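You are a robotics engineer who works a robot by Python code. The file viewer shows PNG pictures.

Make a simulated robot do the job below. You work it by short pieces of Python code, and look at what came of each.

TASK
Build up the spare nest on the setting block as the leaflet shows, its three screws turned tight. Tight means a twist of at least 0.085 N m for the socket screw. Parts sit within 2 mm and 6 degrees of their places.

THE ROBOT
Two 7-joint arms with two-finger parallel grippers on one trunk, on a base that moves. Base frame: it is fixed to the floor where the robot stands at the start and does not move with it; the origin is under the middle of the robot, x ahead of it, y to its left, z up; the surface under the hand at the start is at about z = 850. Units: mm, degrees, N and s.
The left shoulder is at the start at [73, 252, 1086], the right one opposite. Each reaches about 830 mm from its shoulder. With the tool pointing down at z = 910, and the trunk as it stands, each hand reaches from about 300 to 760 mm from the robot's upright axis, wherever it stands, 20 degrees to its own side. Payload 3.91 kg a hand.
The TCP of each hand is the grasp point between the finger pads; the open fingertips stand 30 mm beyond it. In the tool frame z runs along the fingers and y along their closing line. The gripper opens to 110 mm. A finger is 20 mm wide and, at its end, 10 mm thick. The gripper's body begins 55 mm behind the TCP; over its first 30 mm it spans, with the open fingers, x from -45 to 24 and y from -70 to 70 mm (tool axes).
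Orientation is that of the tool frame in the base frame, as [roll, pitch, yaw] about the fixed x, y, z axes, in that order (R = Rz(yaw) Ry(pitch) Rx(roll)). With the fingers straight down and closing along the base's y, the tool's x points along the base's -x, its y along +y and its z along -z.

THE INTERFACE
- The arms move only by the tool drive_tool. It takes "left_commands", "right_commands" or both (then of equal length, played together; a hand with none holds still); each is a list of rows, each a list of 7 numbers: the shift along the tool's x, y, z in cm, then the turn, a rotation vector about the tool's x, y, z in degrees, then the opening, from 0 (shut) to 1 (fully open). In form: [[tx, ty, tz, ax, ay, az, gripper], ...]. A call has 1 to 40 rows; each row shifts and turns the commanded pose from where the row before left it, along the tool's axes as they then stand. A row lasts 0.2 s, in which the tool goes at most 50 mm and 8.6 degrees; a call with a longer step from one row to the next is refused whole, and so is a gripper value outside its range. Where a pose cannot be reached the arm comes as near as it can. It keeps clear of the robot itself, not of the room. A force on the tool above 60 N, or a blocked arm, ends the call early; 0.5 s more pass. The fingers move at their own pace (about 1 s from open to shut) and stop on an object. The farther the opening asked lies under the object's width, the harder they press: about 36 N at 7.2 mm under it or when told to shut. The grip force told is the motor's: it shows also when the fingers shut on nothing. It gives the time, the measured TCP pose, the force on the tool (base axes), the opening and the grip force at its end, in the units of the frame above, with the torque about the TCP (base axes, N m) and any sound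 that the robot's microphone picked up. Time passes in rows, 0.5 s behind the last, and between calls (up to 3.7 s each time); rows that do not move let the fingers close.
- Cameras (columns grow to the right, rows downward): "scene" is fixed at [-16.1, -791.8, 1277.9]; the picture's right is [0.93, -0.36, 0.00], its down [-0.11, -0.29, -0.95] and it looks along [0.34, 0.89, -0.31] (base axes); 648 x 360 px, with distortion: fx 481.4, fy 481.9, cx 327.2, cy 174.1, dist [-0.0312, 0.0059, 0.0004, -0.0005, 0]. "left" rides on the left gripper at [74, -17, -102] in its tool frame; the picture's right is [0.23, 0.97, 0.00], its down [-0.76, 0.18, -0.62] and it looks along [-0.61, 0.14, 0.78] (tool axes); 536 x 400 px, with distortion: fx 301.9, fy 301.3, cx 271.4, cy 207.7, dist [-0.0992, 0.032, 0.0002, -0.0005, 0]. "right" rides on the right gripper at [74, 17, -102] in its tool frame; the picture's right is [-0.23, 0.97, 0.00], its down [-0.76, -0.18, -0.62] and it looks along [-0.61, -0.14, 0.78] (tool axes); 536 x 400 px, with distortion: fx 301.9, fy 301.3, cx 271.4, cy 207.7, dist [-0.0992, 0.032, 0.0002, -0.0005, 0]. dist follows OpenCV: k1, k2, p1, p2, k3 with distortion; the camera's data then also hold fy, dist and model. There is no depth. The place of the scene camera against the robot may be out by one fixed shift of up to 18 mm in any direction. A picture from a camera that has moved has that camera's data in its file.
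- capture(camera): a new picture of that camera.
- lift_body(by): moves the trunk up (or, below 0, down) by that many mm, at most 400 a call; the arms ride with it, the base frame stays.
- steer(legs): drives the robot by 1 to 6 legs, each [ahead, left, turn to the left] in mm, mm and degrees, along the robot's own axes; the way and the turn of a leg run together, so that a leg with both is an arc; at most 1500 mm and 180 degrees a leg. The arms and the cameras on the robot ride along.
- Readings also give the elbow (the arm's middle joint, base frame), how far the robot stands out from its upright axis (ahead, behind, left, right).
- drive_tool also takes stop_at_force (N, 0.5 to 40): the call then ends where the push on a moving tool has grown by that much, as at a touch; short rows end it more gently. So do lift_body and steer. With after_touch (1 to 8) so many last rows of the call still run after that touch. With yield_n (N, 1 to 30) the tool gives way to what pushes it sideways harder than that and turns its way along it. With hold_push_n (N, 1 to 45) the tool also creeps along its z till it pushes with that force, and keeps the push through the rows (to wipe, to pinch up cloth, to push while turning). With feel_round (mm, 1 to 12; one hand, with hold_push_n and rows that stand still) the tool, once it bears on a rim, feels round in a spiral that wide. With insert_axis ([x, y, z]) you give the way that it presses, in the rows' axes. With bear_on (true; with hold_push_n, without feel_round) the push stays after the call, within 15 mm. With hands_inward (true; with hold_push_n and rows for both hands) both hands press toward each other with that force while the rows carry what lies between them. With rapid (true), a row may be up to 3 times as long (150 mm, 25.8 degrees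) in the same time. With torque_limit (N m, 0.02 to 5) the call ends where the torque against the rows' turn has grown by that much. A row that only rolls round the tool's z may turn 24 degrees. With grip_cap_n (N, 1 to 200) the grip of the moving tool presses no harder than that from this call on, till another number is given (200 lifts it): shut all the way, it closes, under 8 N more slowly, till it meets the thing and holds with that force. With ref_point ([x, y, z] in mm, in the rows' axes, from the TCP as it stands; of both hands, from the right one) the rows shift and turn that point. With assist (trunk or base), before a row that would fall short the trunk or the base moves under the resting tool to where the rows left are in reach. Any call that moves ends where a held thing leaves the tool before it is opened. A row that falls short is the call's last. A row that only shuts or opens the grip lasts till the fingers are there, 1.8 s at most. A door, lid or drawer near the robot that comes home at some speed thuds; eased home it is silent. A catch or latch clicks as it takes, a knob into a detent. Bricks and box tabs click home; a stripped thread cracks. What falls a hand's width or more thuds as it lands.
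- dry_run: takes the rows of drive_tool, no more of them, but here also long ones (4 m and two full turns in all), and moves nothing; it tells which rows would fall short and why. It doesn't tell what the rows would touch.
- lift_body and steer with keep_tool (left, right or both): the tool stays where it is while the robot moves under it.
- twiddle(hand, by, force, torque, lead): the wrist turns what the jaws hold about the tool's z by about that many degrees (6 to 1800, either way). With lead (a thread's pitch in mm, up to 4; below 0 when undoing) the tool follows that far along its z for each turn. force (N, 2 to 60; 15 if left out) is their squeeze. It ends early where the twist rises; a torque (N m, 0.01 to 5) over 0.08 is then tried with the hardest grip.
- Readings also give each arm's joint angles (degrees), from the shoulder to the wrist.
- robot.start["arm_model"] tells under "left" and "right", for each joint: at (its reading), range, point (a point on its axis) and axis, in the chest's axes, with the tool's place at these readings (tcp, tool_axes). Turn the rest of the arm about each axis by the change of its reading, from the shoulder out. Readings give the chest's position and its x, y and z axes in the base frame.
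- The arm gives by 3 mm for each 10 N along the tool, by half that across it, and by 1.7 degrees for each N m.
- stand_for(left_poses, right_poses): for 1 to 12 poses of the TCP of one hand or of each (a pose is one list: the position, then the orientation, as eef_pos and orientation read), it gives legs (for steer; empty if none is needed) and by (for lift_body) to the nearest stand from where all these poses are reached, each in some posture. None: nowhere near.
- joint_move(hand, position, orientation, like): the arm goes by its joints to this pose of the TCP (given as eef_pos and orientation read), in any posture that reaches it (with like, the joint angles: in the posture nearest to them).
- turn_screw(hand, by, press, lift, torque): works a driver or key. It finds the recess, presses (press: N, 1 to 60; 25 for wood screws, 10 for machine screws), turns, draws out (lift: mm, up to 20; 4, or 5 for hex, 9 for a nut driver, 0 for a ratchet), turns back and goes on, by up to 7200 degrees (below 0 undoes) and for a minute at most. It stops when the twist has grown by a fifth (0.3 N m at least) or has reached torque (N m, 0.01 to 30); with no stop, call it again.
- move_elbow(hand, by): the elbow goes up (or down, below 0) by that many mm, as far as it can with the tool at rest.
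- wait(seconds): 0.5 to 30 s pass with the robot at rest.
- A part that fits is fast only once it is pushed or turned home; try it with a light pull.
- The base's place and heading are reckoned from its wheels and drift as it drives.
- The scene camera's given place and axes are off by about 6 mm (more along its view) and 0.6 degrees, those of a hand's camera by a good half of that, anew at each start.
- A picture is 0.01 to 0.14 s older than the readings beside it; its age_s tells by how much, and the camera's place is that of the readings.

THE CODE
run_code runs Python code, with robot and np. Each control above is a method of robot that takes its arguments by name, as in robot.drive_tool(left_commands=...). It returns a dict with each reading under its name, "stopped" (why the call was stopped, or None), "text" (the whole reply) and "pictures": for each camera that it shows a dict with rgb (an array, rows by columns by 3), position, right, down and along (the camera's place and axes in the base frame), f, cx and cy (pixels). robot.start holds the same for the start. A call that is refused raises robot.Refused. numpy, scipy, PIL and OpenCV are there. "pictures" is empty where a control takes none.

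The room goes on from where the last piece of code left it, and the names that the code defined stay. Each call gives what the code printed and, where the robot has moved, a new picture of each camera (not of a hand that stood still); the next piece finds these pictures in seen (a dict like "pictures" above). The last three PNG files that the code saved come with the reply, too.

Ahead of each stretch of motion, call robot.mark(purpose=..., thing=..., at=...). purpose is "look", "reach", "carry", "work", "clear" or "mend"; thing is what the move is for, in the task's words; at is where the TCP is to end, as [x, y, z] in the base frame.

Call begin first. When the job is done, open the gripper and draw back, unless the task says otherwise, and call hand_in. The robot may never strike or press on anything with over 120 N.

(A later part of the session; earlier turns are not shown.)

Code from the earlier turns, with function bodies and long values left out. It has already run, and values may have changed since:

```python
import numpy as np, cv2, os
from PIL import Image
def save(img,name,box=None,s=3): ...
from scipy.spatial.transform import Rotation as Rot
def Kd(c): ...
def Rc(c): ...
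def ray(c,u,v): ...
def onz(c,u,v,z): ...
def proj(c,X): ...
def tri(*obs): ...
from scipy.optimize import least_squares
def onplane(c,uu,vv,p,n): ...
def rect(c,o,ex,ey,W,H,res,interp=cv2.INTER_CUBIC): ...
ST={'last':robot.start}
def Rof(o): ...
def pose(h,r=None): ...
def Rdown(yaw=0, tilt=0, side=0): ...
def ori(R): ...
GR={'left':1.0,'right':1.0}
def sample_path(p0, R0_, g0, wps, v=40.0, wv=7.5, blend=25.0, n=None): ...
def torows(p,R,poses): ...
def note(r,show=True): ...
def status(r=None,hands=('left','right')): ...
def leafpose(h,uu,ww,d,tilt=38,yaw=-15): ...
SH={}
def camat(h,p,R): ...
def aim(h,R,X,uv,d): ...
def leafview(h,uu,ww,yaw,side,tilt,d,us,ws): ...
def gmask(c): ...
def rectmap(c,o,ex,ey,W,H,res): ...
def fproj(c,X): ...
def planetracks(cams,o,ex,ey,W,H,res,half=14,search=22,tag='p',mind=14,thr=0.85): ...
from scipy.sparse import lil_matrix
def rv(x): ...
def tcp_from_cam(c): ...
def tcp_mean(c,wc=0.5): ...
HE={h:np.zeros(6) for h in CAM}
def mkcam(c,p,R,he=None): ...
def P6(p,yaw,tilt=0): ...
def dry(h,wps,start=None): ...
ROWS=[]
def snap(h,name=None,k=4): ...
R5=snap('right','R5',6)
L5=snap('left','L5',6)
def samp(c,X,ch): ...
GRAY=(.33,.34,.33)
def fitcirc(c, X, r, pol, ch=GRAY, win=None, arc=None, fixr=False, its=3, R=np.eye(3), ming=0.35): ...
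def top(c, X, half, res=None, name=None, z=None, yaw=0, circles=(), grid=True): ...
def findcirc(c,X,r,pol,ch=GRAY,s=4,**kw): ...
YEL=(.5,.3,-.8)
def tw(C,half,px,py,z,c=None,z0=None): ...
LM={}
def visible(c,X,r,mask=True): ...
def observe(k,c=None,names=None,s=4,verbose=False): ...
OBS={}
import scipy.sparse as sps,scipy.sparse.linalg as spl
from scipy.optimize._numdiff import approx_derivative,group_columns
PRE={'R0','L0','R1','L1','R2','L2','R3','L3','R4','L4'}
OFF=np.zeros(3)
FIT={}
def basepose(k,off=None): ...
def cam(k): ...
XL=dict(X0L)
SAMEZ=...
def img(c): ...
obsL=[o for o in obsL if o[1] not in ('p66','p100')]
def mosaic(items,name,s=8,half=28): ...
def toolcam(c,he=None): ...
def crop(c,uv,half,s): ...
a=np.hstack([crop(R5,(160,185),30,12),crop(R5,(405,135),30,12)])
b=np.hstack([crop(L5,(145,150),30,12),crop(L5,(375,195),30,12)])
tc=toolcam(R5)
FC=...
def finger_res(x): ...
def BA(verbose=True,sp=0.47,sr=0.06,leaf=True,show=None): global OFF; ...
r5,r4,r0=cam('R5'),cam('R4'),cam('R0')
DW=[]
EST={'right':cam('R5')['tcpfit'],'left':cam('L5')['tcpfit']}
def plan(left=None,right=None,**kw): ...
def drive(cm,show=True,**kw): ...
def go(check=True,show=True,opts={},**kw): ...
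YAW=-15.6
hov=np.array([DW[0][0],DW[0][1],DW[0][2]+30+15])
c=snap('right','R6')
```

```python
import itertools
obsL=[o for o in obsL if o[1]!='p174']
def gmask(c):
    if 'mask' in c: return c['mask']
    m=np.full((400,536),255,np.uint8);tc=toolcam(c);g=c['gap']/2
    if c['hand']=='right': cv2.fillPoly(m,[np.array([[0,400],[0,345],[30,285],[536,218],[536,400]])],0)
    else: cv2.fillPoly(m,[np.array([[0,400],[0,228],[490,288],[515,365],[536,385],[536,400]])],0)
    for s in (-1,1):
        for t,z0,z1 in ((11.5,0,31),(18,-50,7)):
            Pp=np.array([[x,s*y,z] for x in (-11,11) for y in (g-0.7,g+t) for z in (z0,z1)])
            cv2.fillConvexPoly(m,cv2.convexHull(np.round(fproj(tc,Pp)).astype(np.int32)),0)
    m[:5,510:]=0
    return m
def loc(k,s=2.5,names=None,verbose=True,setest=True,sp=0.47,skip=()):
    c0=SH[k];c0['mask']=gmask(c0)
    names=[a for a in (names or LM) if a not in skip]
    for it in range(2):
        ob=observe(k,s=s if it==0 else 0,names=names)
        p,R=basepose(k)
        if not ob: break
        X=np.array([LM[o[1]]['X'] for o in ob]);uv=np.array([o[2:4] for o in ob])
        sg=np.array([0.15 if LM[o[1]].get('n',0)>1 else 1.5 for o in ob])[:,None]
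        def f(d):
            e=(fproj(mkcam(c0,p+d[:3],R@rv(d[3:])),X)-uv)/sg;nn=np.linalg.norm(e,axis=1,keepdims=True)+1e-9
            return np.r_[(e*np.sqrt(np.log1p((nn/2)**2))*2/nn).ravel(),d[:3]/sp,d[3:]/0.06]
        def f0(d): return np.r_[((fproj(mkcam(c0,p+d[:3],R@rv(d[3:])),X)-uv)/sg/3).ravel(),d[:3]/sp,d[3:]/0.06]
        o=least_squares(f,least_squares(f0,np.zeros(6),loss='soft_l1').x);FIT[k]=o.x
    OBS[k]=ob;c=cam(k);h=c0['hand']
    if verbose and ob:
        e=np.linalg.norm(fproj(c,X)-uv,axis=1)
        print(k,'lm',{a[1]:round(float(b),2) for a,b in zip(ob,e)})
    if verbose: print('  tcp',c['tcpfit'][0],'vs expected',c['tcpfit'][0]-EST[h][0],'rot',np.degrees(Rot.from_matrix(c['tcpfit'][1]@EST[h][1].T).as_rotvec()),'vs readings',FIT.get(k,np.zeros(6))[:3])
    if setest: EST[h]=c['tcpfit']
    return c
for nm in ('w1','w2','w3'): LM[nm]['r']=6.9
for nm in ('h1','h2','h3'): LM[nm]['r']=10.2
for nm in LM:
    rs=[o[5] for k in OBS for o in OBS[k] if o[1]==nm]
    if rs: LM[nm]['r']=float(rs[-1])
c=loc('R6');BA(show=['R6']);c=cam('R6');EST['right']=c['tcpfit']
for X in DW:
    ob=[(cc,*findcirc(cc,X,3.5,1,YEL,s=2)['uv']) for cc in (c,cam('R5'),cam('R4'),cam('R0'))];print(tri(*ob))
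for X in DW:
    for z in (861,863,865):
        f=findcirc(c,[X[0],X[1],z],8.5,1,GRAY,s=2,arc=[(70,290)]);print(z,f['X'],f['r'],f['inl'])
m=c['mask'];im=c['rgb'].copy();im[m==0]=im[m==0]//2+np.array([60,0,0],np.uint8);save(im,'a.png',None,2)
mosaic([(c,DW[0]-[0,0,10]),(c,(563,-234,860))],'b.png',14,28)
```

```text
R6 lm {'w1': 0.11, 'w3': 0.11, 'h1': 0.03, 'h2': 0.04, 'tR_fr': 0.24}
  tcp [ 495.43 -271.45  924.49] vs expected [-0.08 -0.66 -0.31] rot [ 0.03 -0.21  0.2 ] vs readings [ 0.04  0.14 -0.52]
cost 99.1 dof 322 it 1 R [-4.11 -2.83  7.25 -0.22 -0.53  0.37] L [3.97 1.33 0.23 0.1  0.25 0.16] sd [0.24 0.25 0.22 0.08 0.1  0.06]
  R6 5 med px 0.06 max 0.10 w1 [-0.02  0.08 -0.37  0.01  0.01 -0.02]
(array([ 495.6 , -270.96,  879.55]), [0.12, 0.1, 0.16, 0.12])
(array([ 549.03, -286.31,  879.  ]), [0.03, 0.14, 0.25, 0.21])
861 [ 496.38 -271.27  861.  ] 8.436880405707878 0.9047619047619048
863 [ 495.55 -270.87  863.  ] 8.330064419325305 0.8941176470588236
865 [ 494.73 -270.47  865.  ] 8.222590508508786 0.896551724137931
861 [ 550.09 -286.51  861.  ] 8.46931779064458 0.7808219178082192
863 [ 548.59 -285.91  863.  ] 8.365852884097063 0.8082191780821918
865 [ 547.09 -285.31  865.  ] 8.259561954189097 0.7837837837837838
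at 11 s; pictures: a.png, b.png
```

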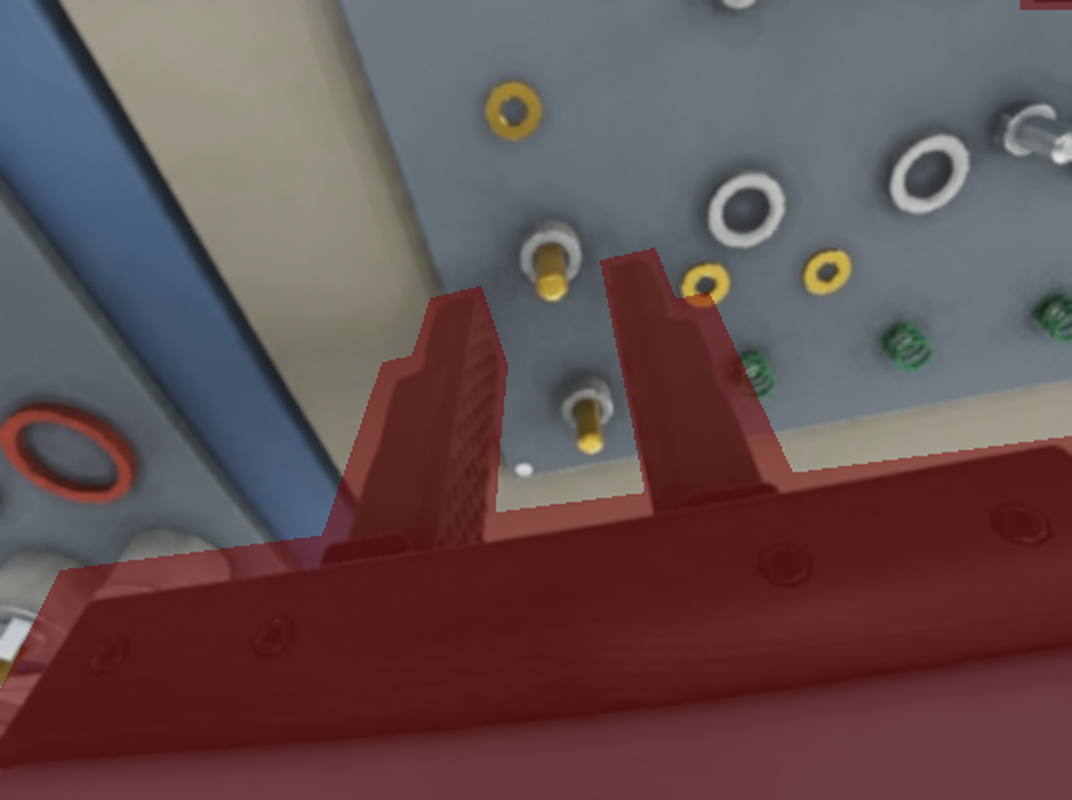

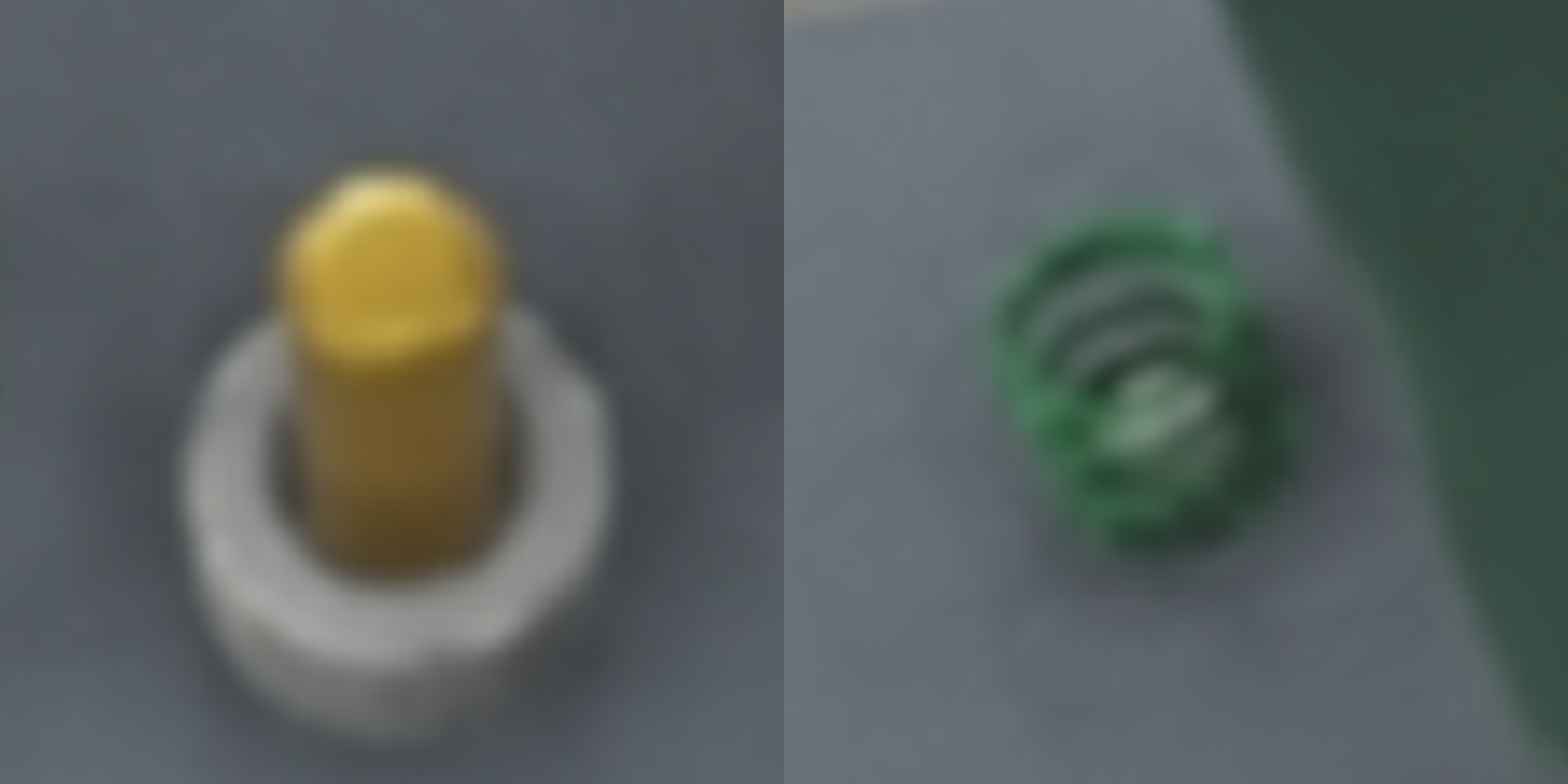

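```python
def grip(h,g,show=True,**kw):
    return drive({h+'_commands':[[0,0,0,0,0,0,float(g)]]},show,**kw)
def closeat(h,p,R,gap0,g=0,v=20,**kw):
    cm=plan(**{h:[(p,R,gap0/110)]},v=v);cm[h+'_commands'].append([0,0,0,0,0,0,float(g)])
    return drive(cm,**kw)
DW[0]=np.array([495.6,-270.95,879.5]);DW[1]=np.array([548.8,-286.1,879.5])
robot.mark(purpose='reach',thing='brass dowel pin',at=[495.6,-271,898.5])
closeat('right',DW[0]+[0,0,19],Rdown(YAW),22)
snap('right','R7');c=loc('R7');mosaic([(c,DW[0]-[0,0,10])],'a.png',12,45)
p,R=c['tcpfit'];print('dowel top in tool',R.T@(DW[0]-p))
```

```text
t 12.4 stopped: None
  right [497.2, -270.2, 900.0] [179.9, -0.3, 164.2] F [-0.2, 0.6, -0.2] T [0.04, 0.01, -0.03] gap 6.4 gf 36.0
R7 lm {'w1': 0.03, 'w2': 0.09, 'w3': 0.02, 'h1': 0.15, 'h2': 0.04}
  tcp [ 495.43 -270.59  898.61] vs expected [-0.17  0.36  0.11] rot [ 0.16  0.31 -0.21] vs readings [-0.43 -0.16 -0.48]
dowel top in tool [-0.38 -0.32 19.11]
at 12 s; pictures: scene, right, a.png
```

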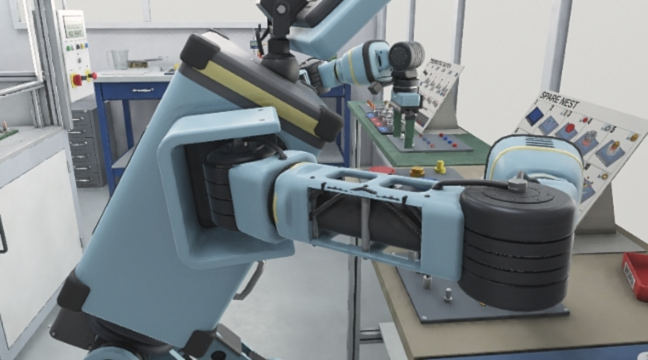

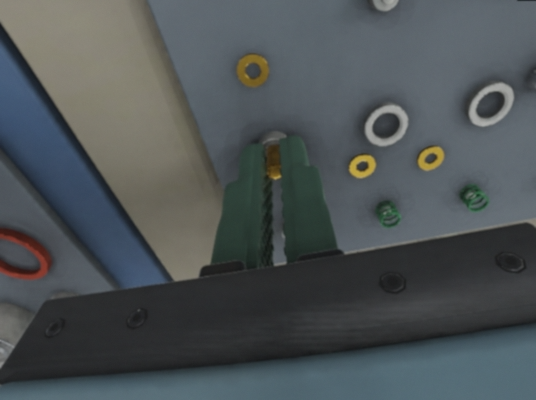

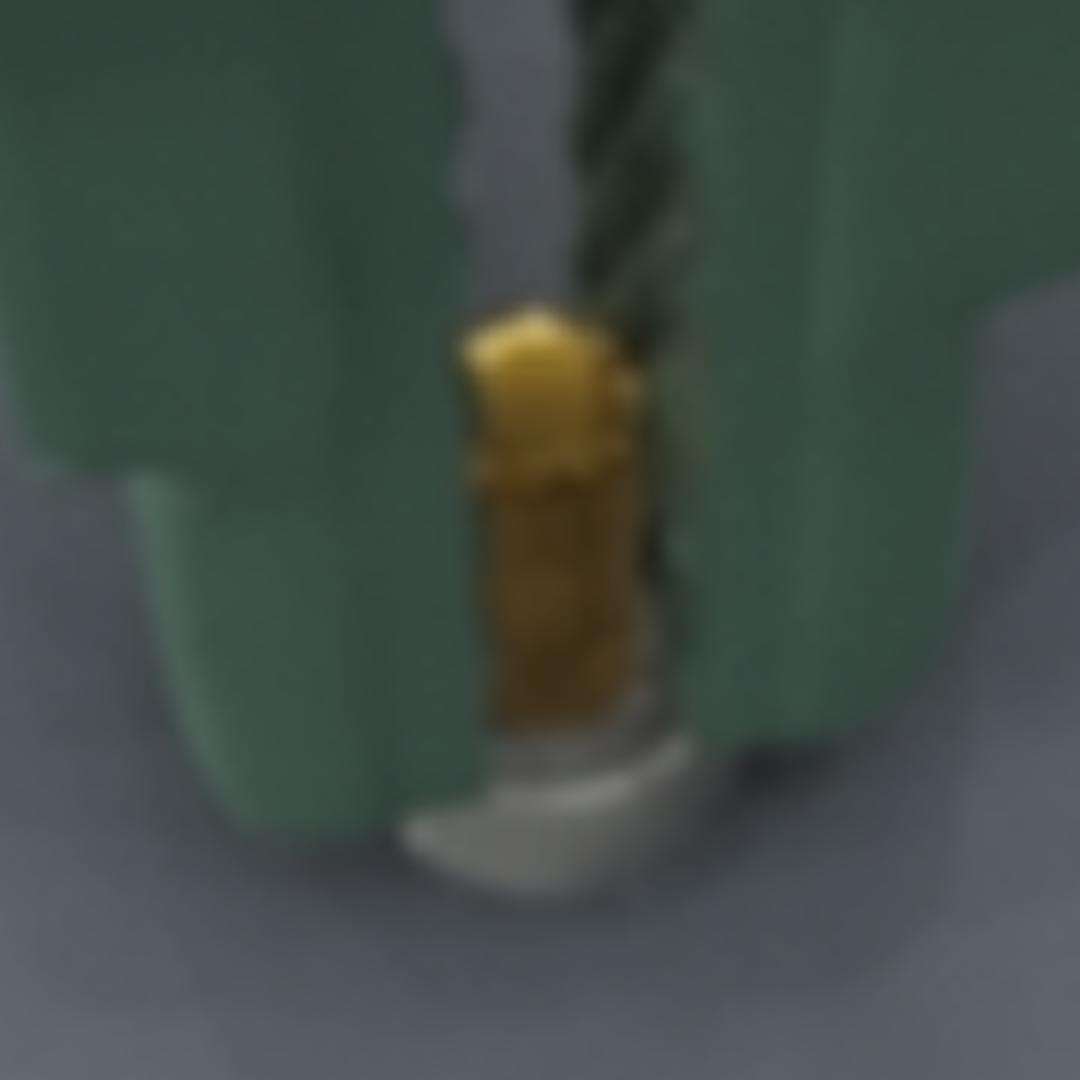

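```python
p=EST['right'][0]
robot.mark(purpose='carry',thing='brass dowel pin',at=[504.6,81.4,910])
go(right=[(p+[0,0,35],None,None),((490,-230,965),Rdown(YAW),None),((478,35,968),None,None)],blend=15)
snap('right','R8');c=loc('R8',s=3);save(c,'a.png',(100,0,500,280),4)
```

```text
t 15.1 stopped: None
  right [476.0, 36.2, 968.1] [180.0, 0.1, 164.4] F [0.1, 0.1, 0.0] T [-0.02, -0.01, 0.0] gap 6.4 gf 36.0
R8 lm {'w2': 0.16, 'w3': 0.1, 'h1': 0.02, 'h2': 0.08, 'h3': 0.28, 'peg1': 0.42, 'peg2': 0.43, 'peg3': 0.17, 'tR_nl': 0.49, 'b_nr': 0.25, 'b_nl': 0.11, 'D1': 0.93, 'S1': 1.16, 'b_fl': 0.09}
  tcp [476.83  35.93 966.87] vs expected [-1.17  0.93 -1.13] rot [ 0.04 -0.09  0.12] vs readings [ 0.41 -0.21 -0.06]
at 15 s; pictures: scene, right, a.png
```

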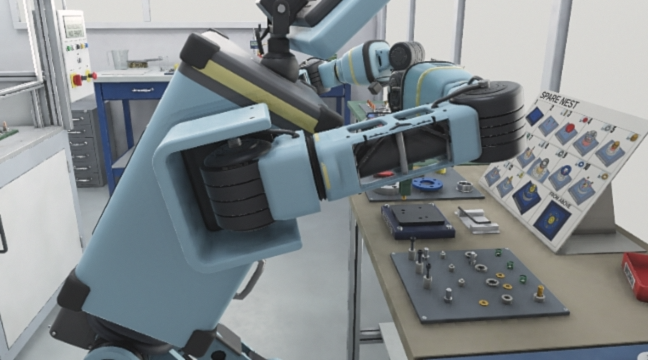

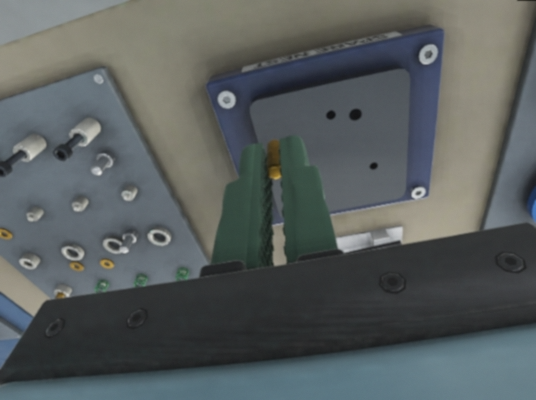

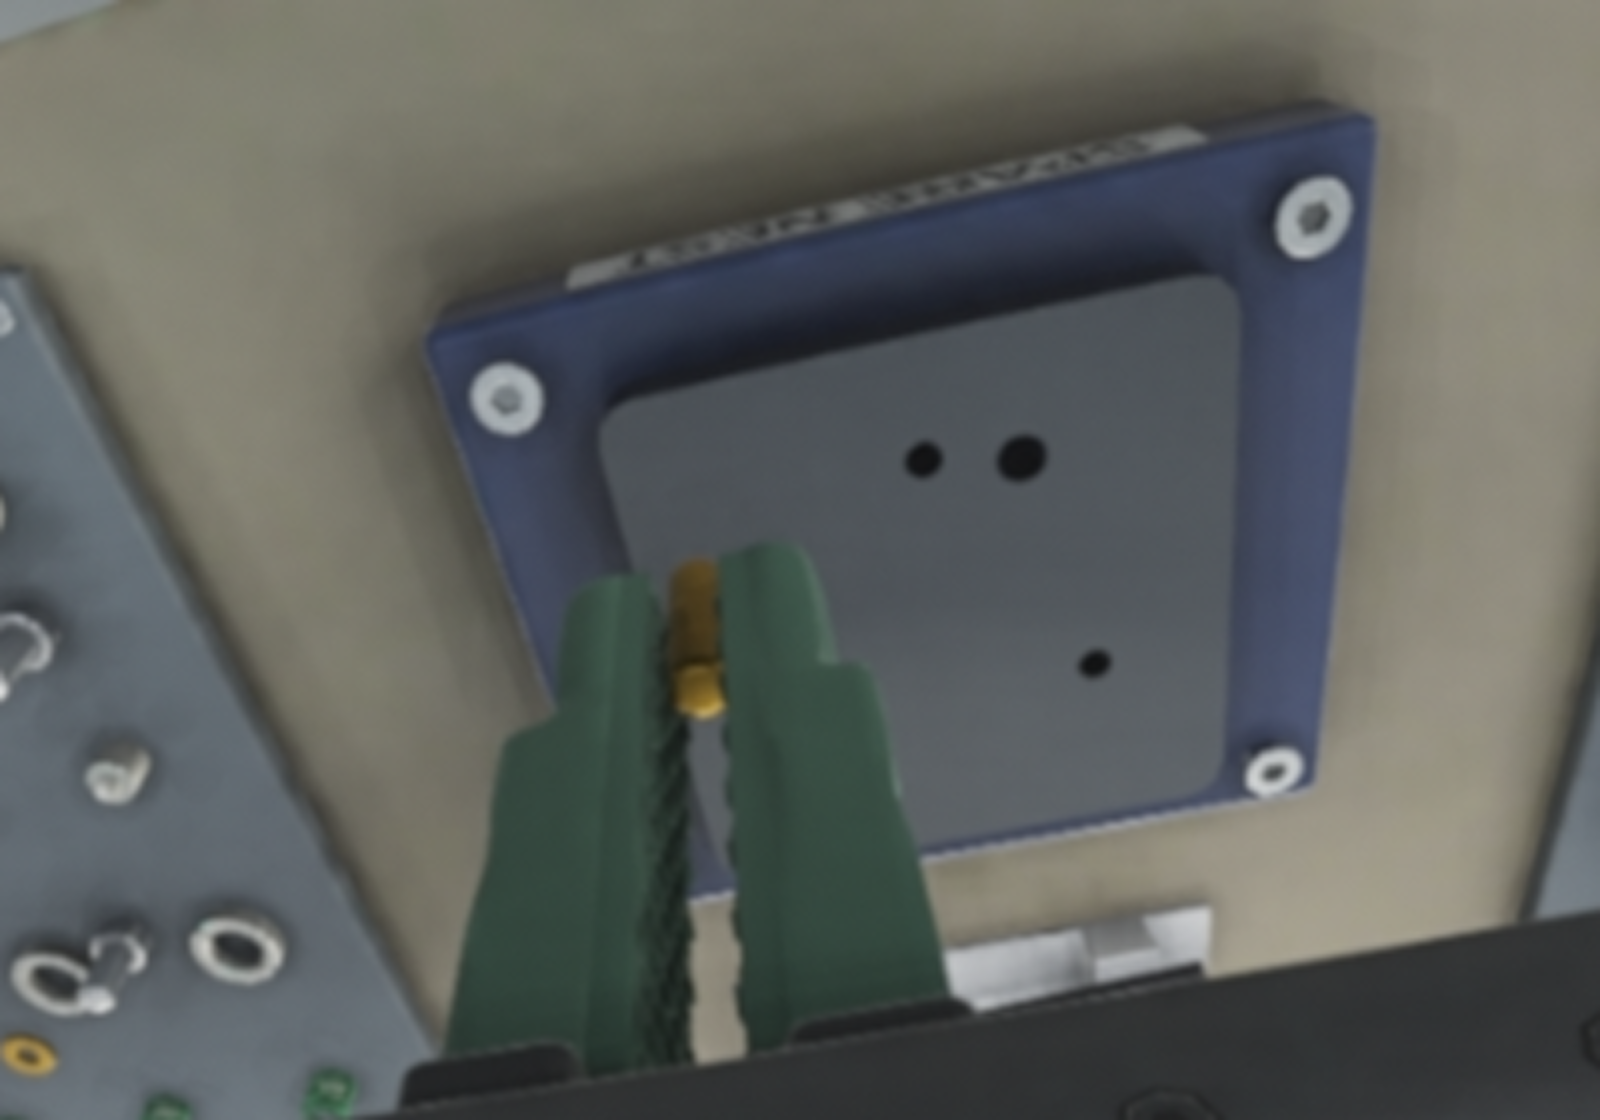

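```python
LM['S3']['X']=onz(c,100+1095/4,663/4,876.5)
for k in ('L0','R0'): SH[k]['mask']=gmask(SH[k]);OBS[k]=observe(k,s=2)
OBS['R8']=observe('R8',s=2)
BA(show=['R0','L0','R6','R7','R8'])
for k in ('b_nr','b_nl','b_fl','b_fr','D1','D2','S1','S2','S3'): print(k,LM[k]['X'],[(o[0],round(o[5],2)) for v in OBS for o in OBS[v] if o[1]==k])
EST['right']=cam('R8')['tcpfit']
def overlay(c,circles,name,X,half=30,s=14,lines=()):
    uv=fproj(c,np.array(X,float));im=crop(c,uv,half,s)
    for C,r,*col in circles:
        th=np.linspace(0,2*np.pi,40);p=(fproj(c,np.array(C)+r*np.stack([np.cos(th),np.sin(th),0*th],1))-uv+half)*s
        for a in p: cv2.circle(im,(int(a[0]*8),int(a[1]*8)),12,col[0] if col else (255,0,255),-1,cv2.LINE_AA,3)
    im=np.ascontiguousarray(im[::-1,::-1])
    if name: Image.fromarray(im).save(name)
    return im
tc=toolcam(SH['R8'])
f=fitcirc(tc,[-0.3,0,19.1],3.6,1,YEL,arc=[(130,230)],fixr=True);print(f)
f=fitcirc(tc,[-0.3,0,43.3],4,1,YEL,arc=[(-80,40)],fixr=True);print(f)
a=overlay(tc,[((-0.3,0,19.1),3.3),((-0.3,0,19.9),4),((-0.3,0,43.3),4),((-0.3,0,44.1),3.3)],None,(0,0,30))
b=overlay(tc,[],None,(0,0,30));Image.fromarray(np.hstack([a,b])).save('a.png')
```

```text
cost 110.0 dof 364 it 6 R [-4.17 -3.01  7.21 -0.26 -0.51  0.32] L [3.95 1.33 0.18 0.11 0.27 0.15] sd [0.21 0.19 0.21 0.06 0.08 0.05]
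  R0 25 med px 0.07 max 0.31 peg2 [ 0.34  0.4   0.11 -0.01 -0.03  0.02]
  L0 29 med px 0.08 max 0.15 red_o [ 0.05 -0.54  0.27  0.06  0.   -0.02]
  R6 5 med px 0.07 max 0.09 w1 [-0.02  0.2  -0.31  0.    0.01 -0.01]
  R7 5 med px 0.03 max 0.07 h1 [-0.45 -0.03 -0.4   0.01  0.   -0.01]
  R8 15 med px 0.05 max 0.17 h3 [ 0.4  -0.16  0.15 -0.02  0.01 -0.05]
b_nr [457.64  12.27 870.74] [('R0', np.float64(5.54)), ('L0', np.float64(5.46)), ('R8', np.float64(5.47))]
b_nl [491.73 133.58 870.74] [('R0', np.float64(5.54)), ('L0', np.float64(5.56)), ('L4', np.float64(5.5)), ('R8', np.float64(5.49))]
b_fl [593.72 104.75 870.75] [('L0', np.float64(5.56)), ('L4', np.float64(5.53)), ('L5', np.float64(5.49)), ('R8', np.float64(5.44))]
b_fr [559.62 -16.43 870.74] [('R0', np.float64(5.59))]
D1 [503.94  80.71 876.9 ] [('R0', np.float64(4.03)), ('R8', np.float64(4.18))]
D2 [517.16  28.62 876.9 ] [('R0', np.float64(4.12))]
S1 [496.67  66.69 876.9 ] [('R0', np.float64(2.96)), ('R8', np.float64(3.2))]
S2 [532.95  29.47 876.9 ] [('R0', np.float64(3.06))]
S3 [547.03  79.46 876.9 ] [('L0', np.float64(3.17)), ('R8', np.float64(3.11))]
{'X': array([-0.4 , -0.42, 19.1 ]), 'r': 3.6, 'mad': 0.25982068623898363, 'inl': 0.8095238095238095, 'uv': array([274.86, 171.47]), 'g': 20.455317497253418}
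{'X': array([-0.48, -0.26, 43.3 ]), 'r': 4, 'mad': 0.048836054714347994, 'inl': 1.0, 'uv': array([274.44, 146.09]), 'g': 4.519681334495544}
at 15 s; pictures: a.png
```

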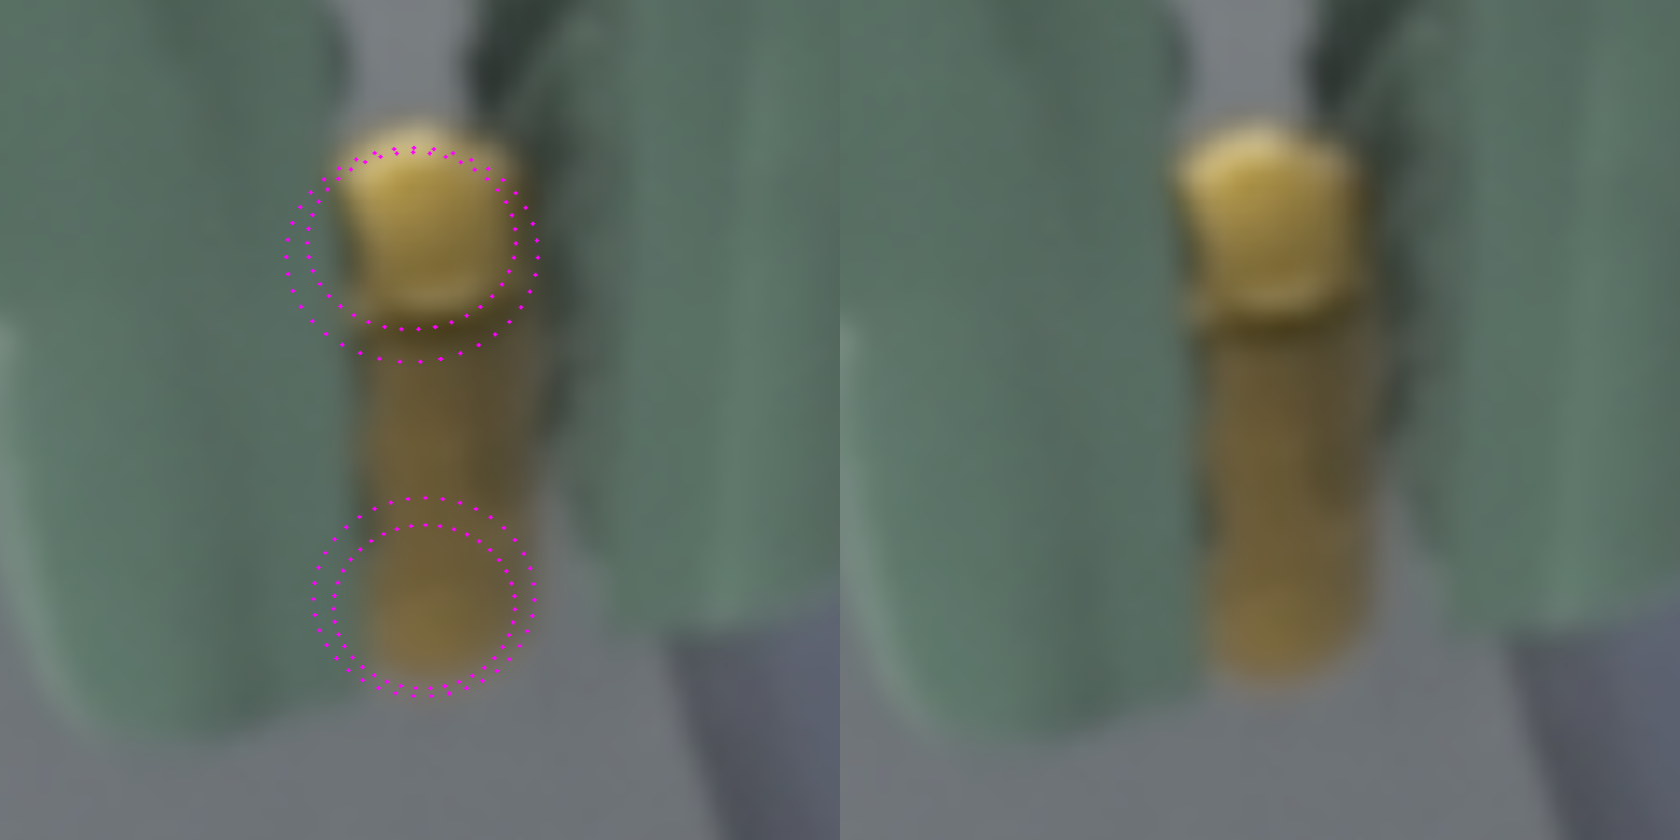

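```python
Rw=Rdown(YAW)
def tcpfor(X,off,R): return np.array(X,float)-R@np.array(off,float)
off=np.array([-0.4,-0.25,44.0])
go(right=[(tcpfor(LM['D1']['X']+[0,0,25],off,Rw),Rw,None),(tcpfor(LM['D1']['X']+[0,0,5],off,Rw),Rw,None)],blend=12)
snap('right','R9');c=loc('R9',s=2,skip=('D1',));BA(show=['R8','R9']);c=cam('R9');EST['right']=c['tcpfit']
for k in ('D1','D2','S1','S2','S3'): print(k,LM[k]['X'])
p,R=EST['right'];print('tip - hole',p+R@off-LM['D1']['X'],ori(R))
a=overlay(c,[(LM['D1']['X'],4.2,(0,255,255)),(p+R@off,4)],None,LM['D1']['X']);b=overlay(c,[],None,LM['D1']['X']);Image.fromarray(np.hstack([a,b])).save('a.png')
```

```text
t 16.2 stopped: None
  right [503.7, 80.9, 926.2] [180.0, 0.0, 164.4] F [-0.2, 0.1, -0.5] T [0.02, 0.0, -0.03] gap 6.4 gf 36.3
R9 lm {'peg3': 0.08, 'b_nr': 0.11, 'b_nl': 0.03, 'b_fl': 0.01}
  tcp [503.53  80.5  925.43] vs expected [-0.09 -0.56 -0.47] rot [-0.01 -0.04  0.08] vs readings [ 0.22 -0.41 -0.24]
cost 111.4 dof 372 it 1 R [-4.2  -3.06  7.21 -0.27 -0.49  0.31] L [3.94 1.32 0.16 0.11 0.27 0.14] sd [0.21 0.18 0.21 0.05 0.08 0.05]
  R8 15 med px 0.06 max 0.17 h3 [ 0.34 -0.08  0.22 -0.01  0.   -0.04]
  R9 4 med px 0.04 max 0.07 b_nr [ 0.16 -0.29 -0.18 -0.01  0.   -0.02]
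D1 [503.9   80.79 876.9 ]
D2 [517.12  28.68 876.9 ]
S1 [496.63  66.76 876.9 ]
S2 [532.91  29.53 876.9 ]
S3 [547.    79.53 876.9 ]
tip - hole [-0.08 -0.53  4.59] [-179.99    0.05  164.46]
at 16 s; pictures: scene, right, a.png
```

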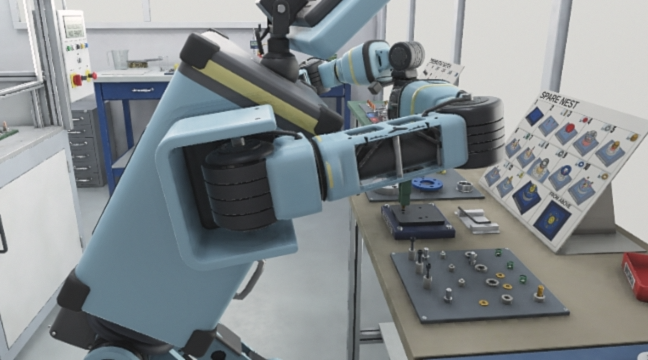

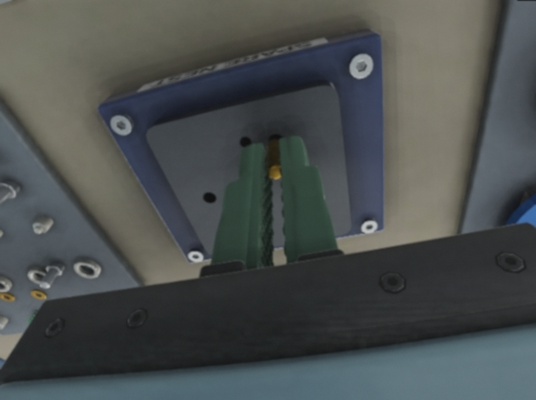

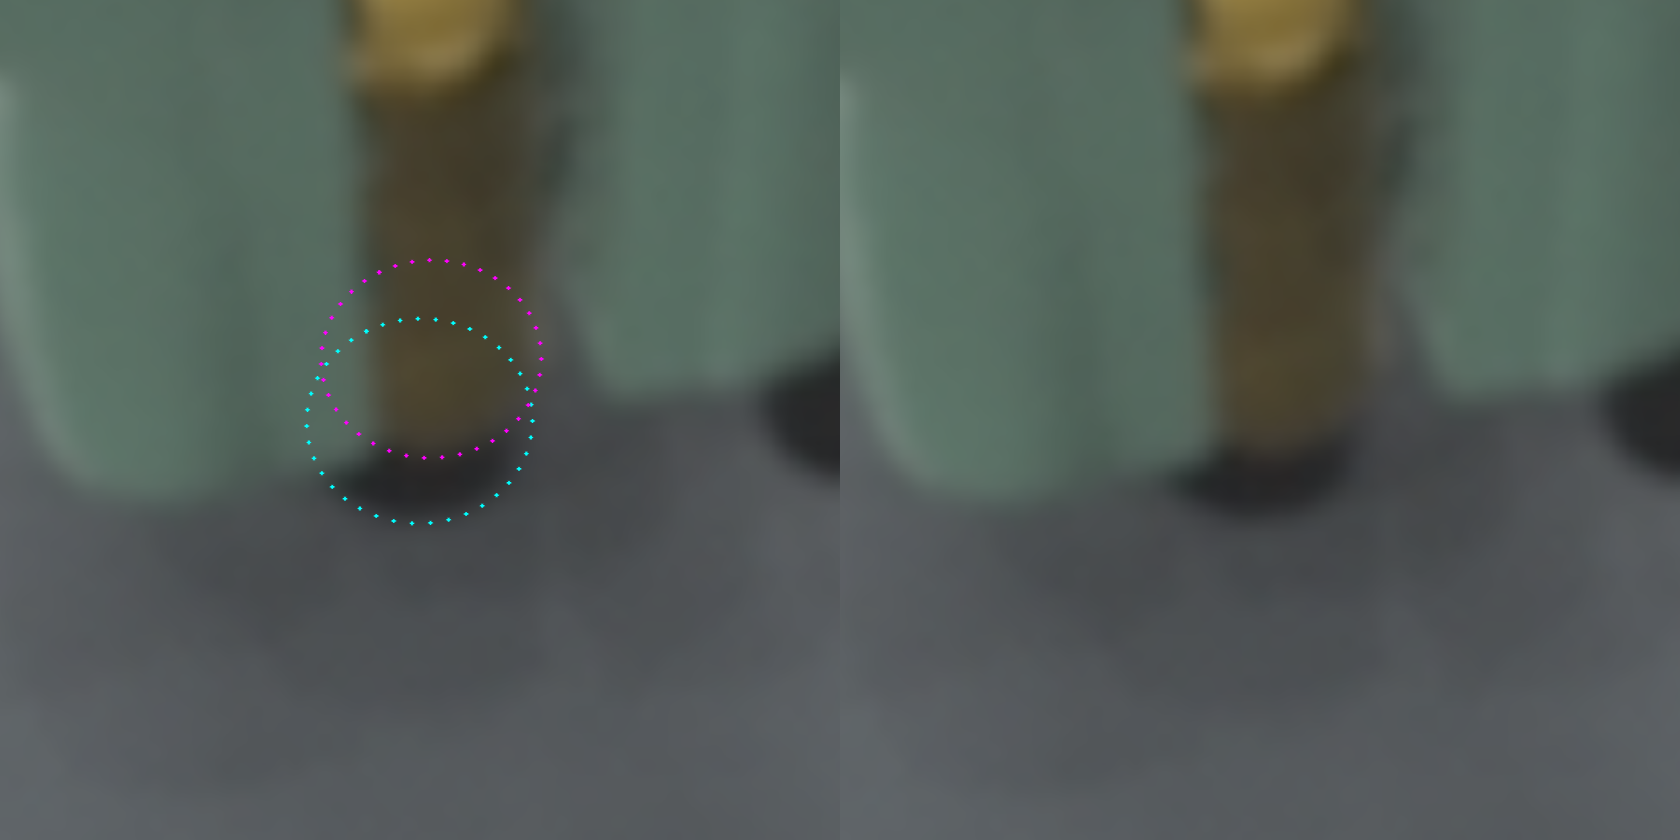

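```python
def lower(h,pts,R,step=2.0,force=6,g=None,show=True,**kw):
    # straight legs through pts in short rows, ending on a touch
    p,R0_=EST[h];poses=[];g=GR[h] if g is None else g
    for q in pts:
        q=np.array(q,float);k=max(1,int(np.ceil(np.linalg.norm(q-p)/step-1e-6)))
        poses+=[(p+(q-p)*(i+1)/k,R,g) for i in range(k)];p=q
    if force: kw['stop_at_force']=force
    return drive({h+'_commands':torows(*EST[h],poses)},show,**kw)
H=LM['D1']['X']
r=lower('right',[tcpfor(H+[0,0,2],off,Rw),tcpfor(H+[0,0,-12],off,Rw)],Rw)
snap('right','R10');c=loc('R10',s=2,skip=('D1','S1'));p,R=EST['right'];print('tip - hole',p+R@off-H)
mosaic([(c,H)],'a.png',12,40)
```

```text
t 18.2 stopped: None
  right [503.5, 80.6, 911.1] [-180.0, 0.0, 164.5] F [-1.1, 0.1, 3.9] T [-0.04, 0.06, -0.02] gap 6.4 gf 36.1
R10 lm {'peg3': 0.06, 'b_nr': 0.09, 'b_nl': 0.07}
  tcp [503.99  81.25 910.78] vs expected [0.41 0.12 1.88] rot [ 0.02 -0.02  0.14] vs readings [-0.08 -0.16 -0.7 ]
tip - hole [  0.43   0.14 -10.12]
at 18 s; pictures: scene, right, a.png
```

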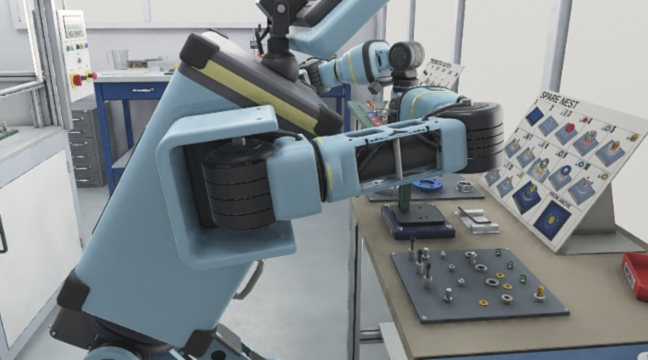

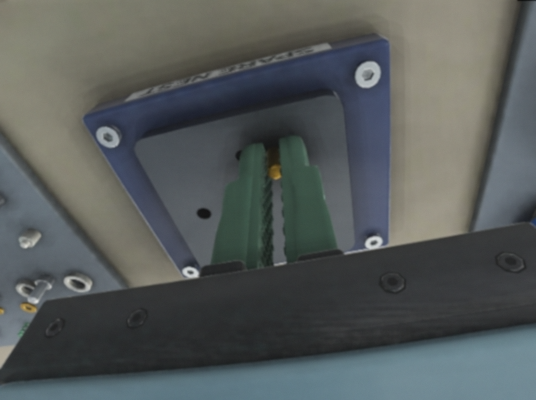

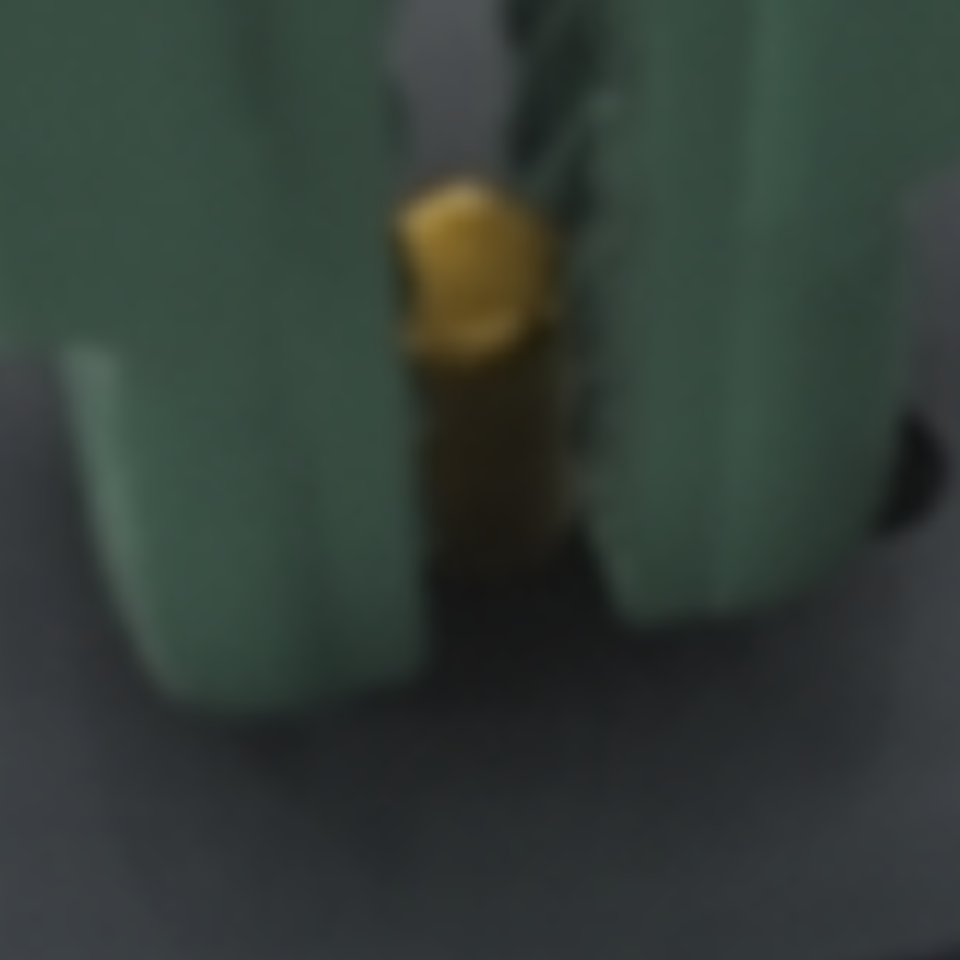

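```python
robot.mark(purpose='work',thing='brass dowel pin',at=[504,81,910])
z0=EST['right'][0].copy()
r=drive({'right_commands':[[0,0,0.15,0,0,0,0]]*3+[[0,0,0,0,0,0,0]]*2},stop_at_force=18)
snap('right','R11');c=loc('R11',s=2,skip=('D1','S1'));p,R=EST['right'];print('tip - hole',p+R@off-H)
tc=toolcam(SH['R11']);print(fitcirc(tc,[-0.3,0,19.1],3.6,1,YEL,arc=[(130,230)],fixr=True)['X'])
```

```text
t 19.4 stopped: None
  right [503.5, 80.6, 911.0] [179.9, 0.1, 164.5] F [-1.9, 0.2, 14.4] T [-0.03, 0.09, 0.0] gap 6.4 gf 36.2
R11 lm {'peg3': 0.1, 'b_nr': 0.09, 'b_nl': 0.05}
  tcp [503.93  81.26 910.67] vs expected [ 0.43  0.66 -0.33] rot [ 0.04  0.   -0.  ] vs readings [-0.15 -0.2  -0.73]
tip - hole [  0.45   0.21 -10.23]
[-0.43 -0.62 19.1 ]
at 19 s; pictures: scene
```

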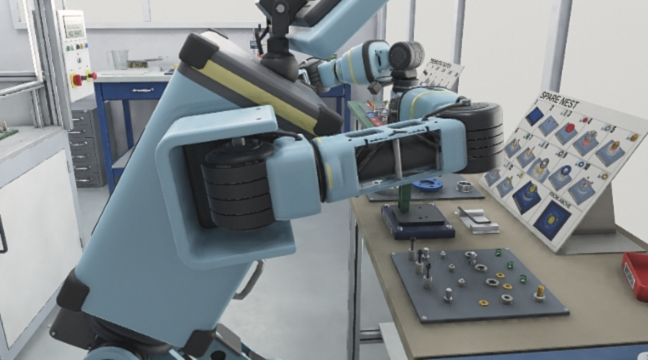

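```python
r=drive({'right_commands':[[0,0,-0.25,0,0,0,0]]*2})
snap('right','R12');c=loc('R12',s=2,skip=('D1','S1'));p,R=EST['right'];print('tip - hole',p+R@off-H)
```

```text
t 20.0 stopped: None
  right [503.6, 80.7, 911.1] [-180.0, 0.0, 164.5] F [-1.7, 0.5, 2.1] T [-0.03, 0.12, 0.0] gap 6.4 gf 35.9
R12 lm {'peg3': 0.14, 'b_nr': 0.18, 'b_nl': 0.08}
  tcp [504.04  81.31 910.74] vs expected [ 0.44  0.61 -0.36] rot [0.04 0.   0.01] vs readings [-0.14 -0.2  -0.71]
tip - hole [  0.46   0.21 -10.16]
at 20 s; pictures: scene
```

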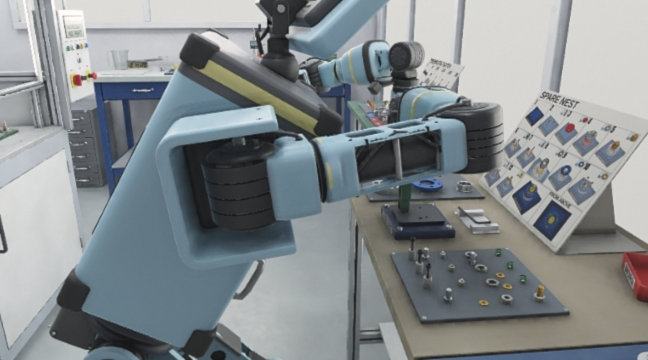

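```python
def relax(h):
    F=np.array(ST['last'][h+'_contact_force'],float);p,R=EST[h]
    if np.linalg.norm(F)>1.5: EST[h]=(p-F*np.array([.2,.2,.41]),R)
relax('right');p=EST['right'][0]
LM['D1']['gone']=True
robot.mark(purpose='clear',thing='brass dowel pin',at=list(p+[0,0,35]))
grip('right',22/110,show=False)
robot.mark(purpose='reach',thing='second brass dowel pin',at=list(DW[1]+[0,0,19]))
go(right=[(p+[0,0,45],Rw,None),(DW[1]+[0,0,70],Rw,None),(DW[1]+[0,0,36],Rw,None)],blend=20)
snap('right','R13');c=loc('R13');p,R=EST['right']
f=findcirc(c,DW[1],3.5,1,YEL,s=2);print(f['X'],f['r'],R.T@(DW[1]-p))
mosaic([(c,DW[1])],'a.png',10,40)
```

```text
t 23.7 stopped: None
  right [547.0, -286.6, 917.2] [-179.7, 0.0, 164.0] F [-0.4, -0.6, 0.8] T [-0.04, 0.02, -0.01] gap 22.5 gf 0.0
R13 lm {'w2': 0.06, 'w3': 0.03}
  tcp [ 547.21 -286.57  916.85] vs expected [-1.59 -0.47  1.35] rot [-0.29  0.08 -0.35] vs readings [ 0.64 -0.21  0.01]
[ 548.51 -285.98  879.5 ] 3.577416651299934 [-1.39  1.09 37.35]
at 24 s; pictures: scene, right, a.png
```

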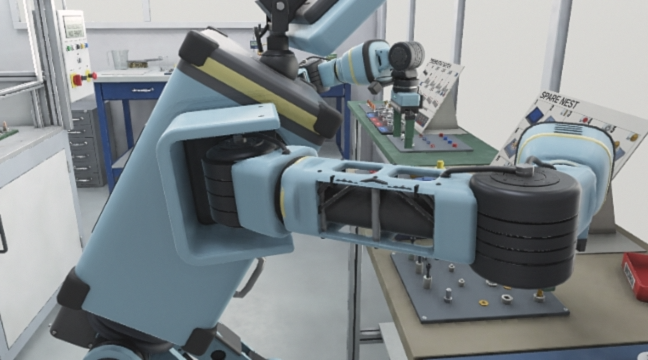

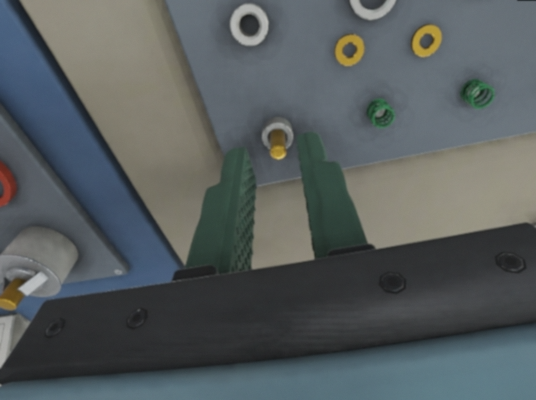

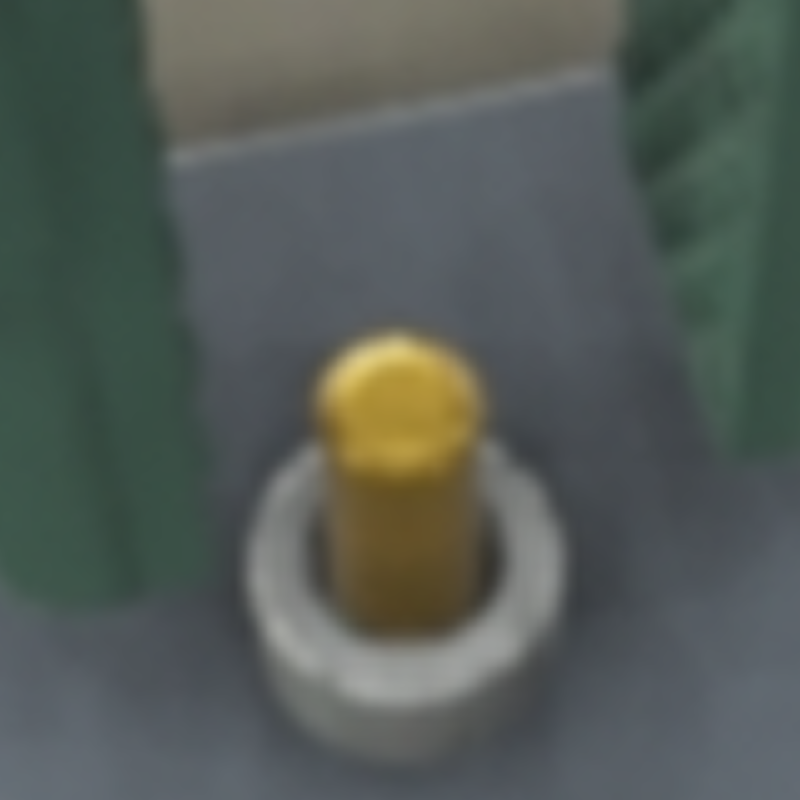

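```python
DW[1]=np.array([548.55,-286.0,879.5])
closeat('right',DW[1]+[0,0,19],Rw,20)
assert 5.5<ST['last']['right_finger_gap']<7.5
p=EST['right'][0];H=LM['D2']['X']
robot.mark(purpose='carry',thing='second brass dowel pin',at=list(H+[0,0,34]))
go(right=[(p+[0,0,40],None,None),(p+[-5,50,62],None,None),(tcpfor(H+[0,-10,35],off,Rw),Rw,None),(tcpfor(H+[0,0,5],off,Rw),Rw,None)],blend=15)
snap('right','R14');c=loc('R14',s=2,skip=('D2',));BA(show=['R13','R14']);c=cam('R14');EST['right']=c['tcpfit'];H=LM['D2']['X']
tc=toolcam(SH['R14'])
print(fitcirc(tc,[-0.3,0,19.1],3.6,1,YEL,arc=[(130,230)],fixr=True));print(fitcirc(tc,[-0.3,0,43.3],4,1,YEL,arc=[(-80,40)],fixr=True))
p,R=EST['right'];print(H,'tip - hole',p+R@off-H,ori(R))
a=overlay(c,[(H,4.2,(0,255,255)),(p+R@off,4),(p+R@(off-[0,0,25]),3.5)],None,H+[0,0,12]);b=overlay(c,[],None,H+[0,0,12]);Image.fromarray(np.hstack([a,b])).save('a.png')
```

```text
t 25.2 stopped: None
  right [548.6, -286.3, 898.8] [179.8, 0.1, 164.5] F [-0.4, 0.4, 0.8] T [-0.04, -0.01, 0.02] gap 6.5 gf 36.3
t 28.0 stopped: None
  right [515.4, 29.2, 926.4] [179.8, 0.1, 164.4] F [0.0, -1.0, 0.1] T [0.01, 0.03, -0.02] gap 6.5 gf 35.7
R14 lm {'w2': 0.04, 'w3': 0.06, 'h2': 0.35, 'h3': 0.27, 'peg3': 0.1, 'b_nr': 0.12, 'S1': 0.02, 'b_fl': 0.03, 'S3': 0.06}
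  tcp [515.38  29.03 925.72] vs expected [-1.42  0.   -0.18] rot [ 0.17 -0.07  0.05] vs readings [-0.08 -0.52 -0.4 ]
cost 124.2 dof 412 it 1 R [-4.25 -3.13  7.19 -0.31 -0.47  0.32] L [3.97 1.38 0.14 0.12 0.26 0.16] sd [0.2  0.16 0.21 0.05 0.08 0.04]
  R13 2 med px 0.04 max 0.05 w2 [ 0.49 -0.03  0.07 -0.   -0.01  0.01]
  R14 9 med px 0.05 max 0.29 h2 [-0.11 -0.43 -0.1   0.03  0.01 -0.01]
{'X': array([-0.1 , -0.18, 19.1 ]), 'r': 3.6, 'mad': 0.1694022431294432, 'inl': 0.7142857142857143, 'uv': array([275.29, 170.81]), 'g': 12.891434431076052}
None
[517.13  28.76 877.1 ] tip - hole [-1.39  0.14  4.92] [179.83   0.04 164.43]
at 28 s; pictures: scene, right, a.png
```

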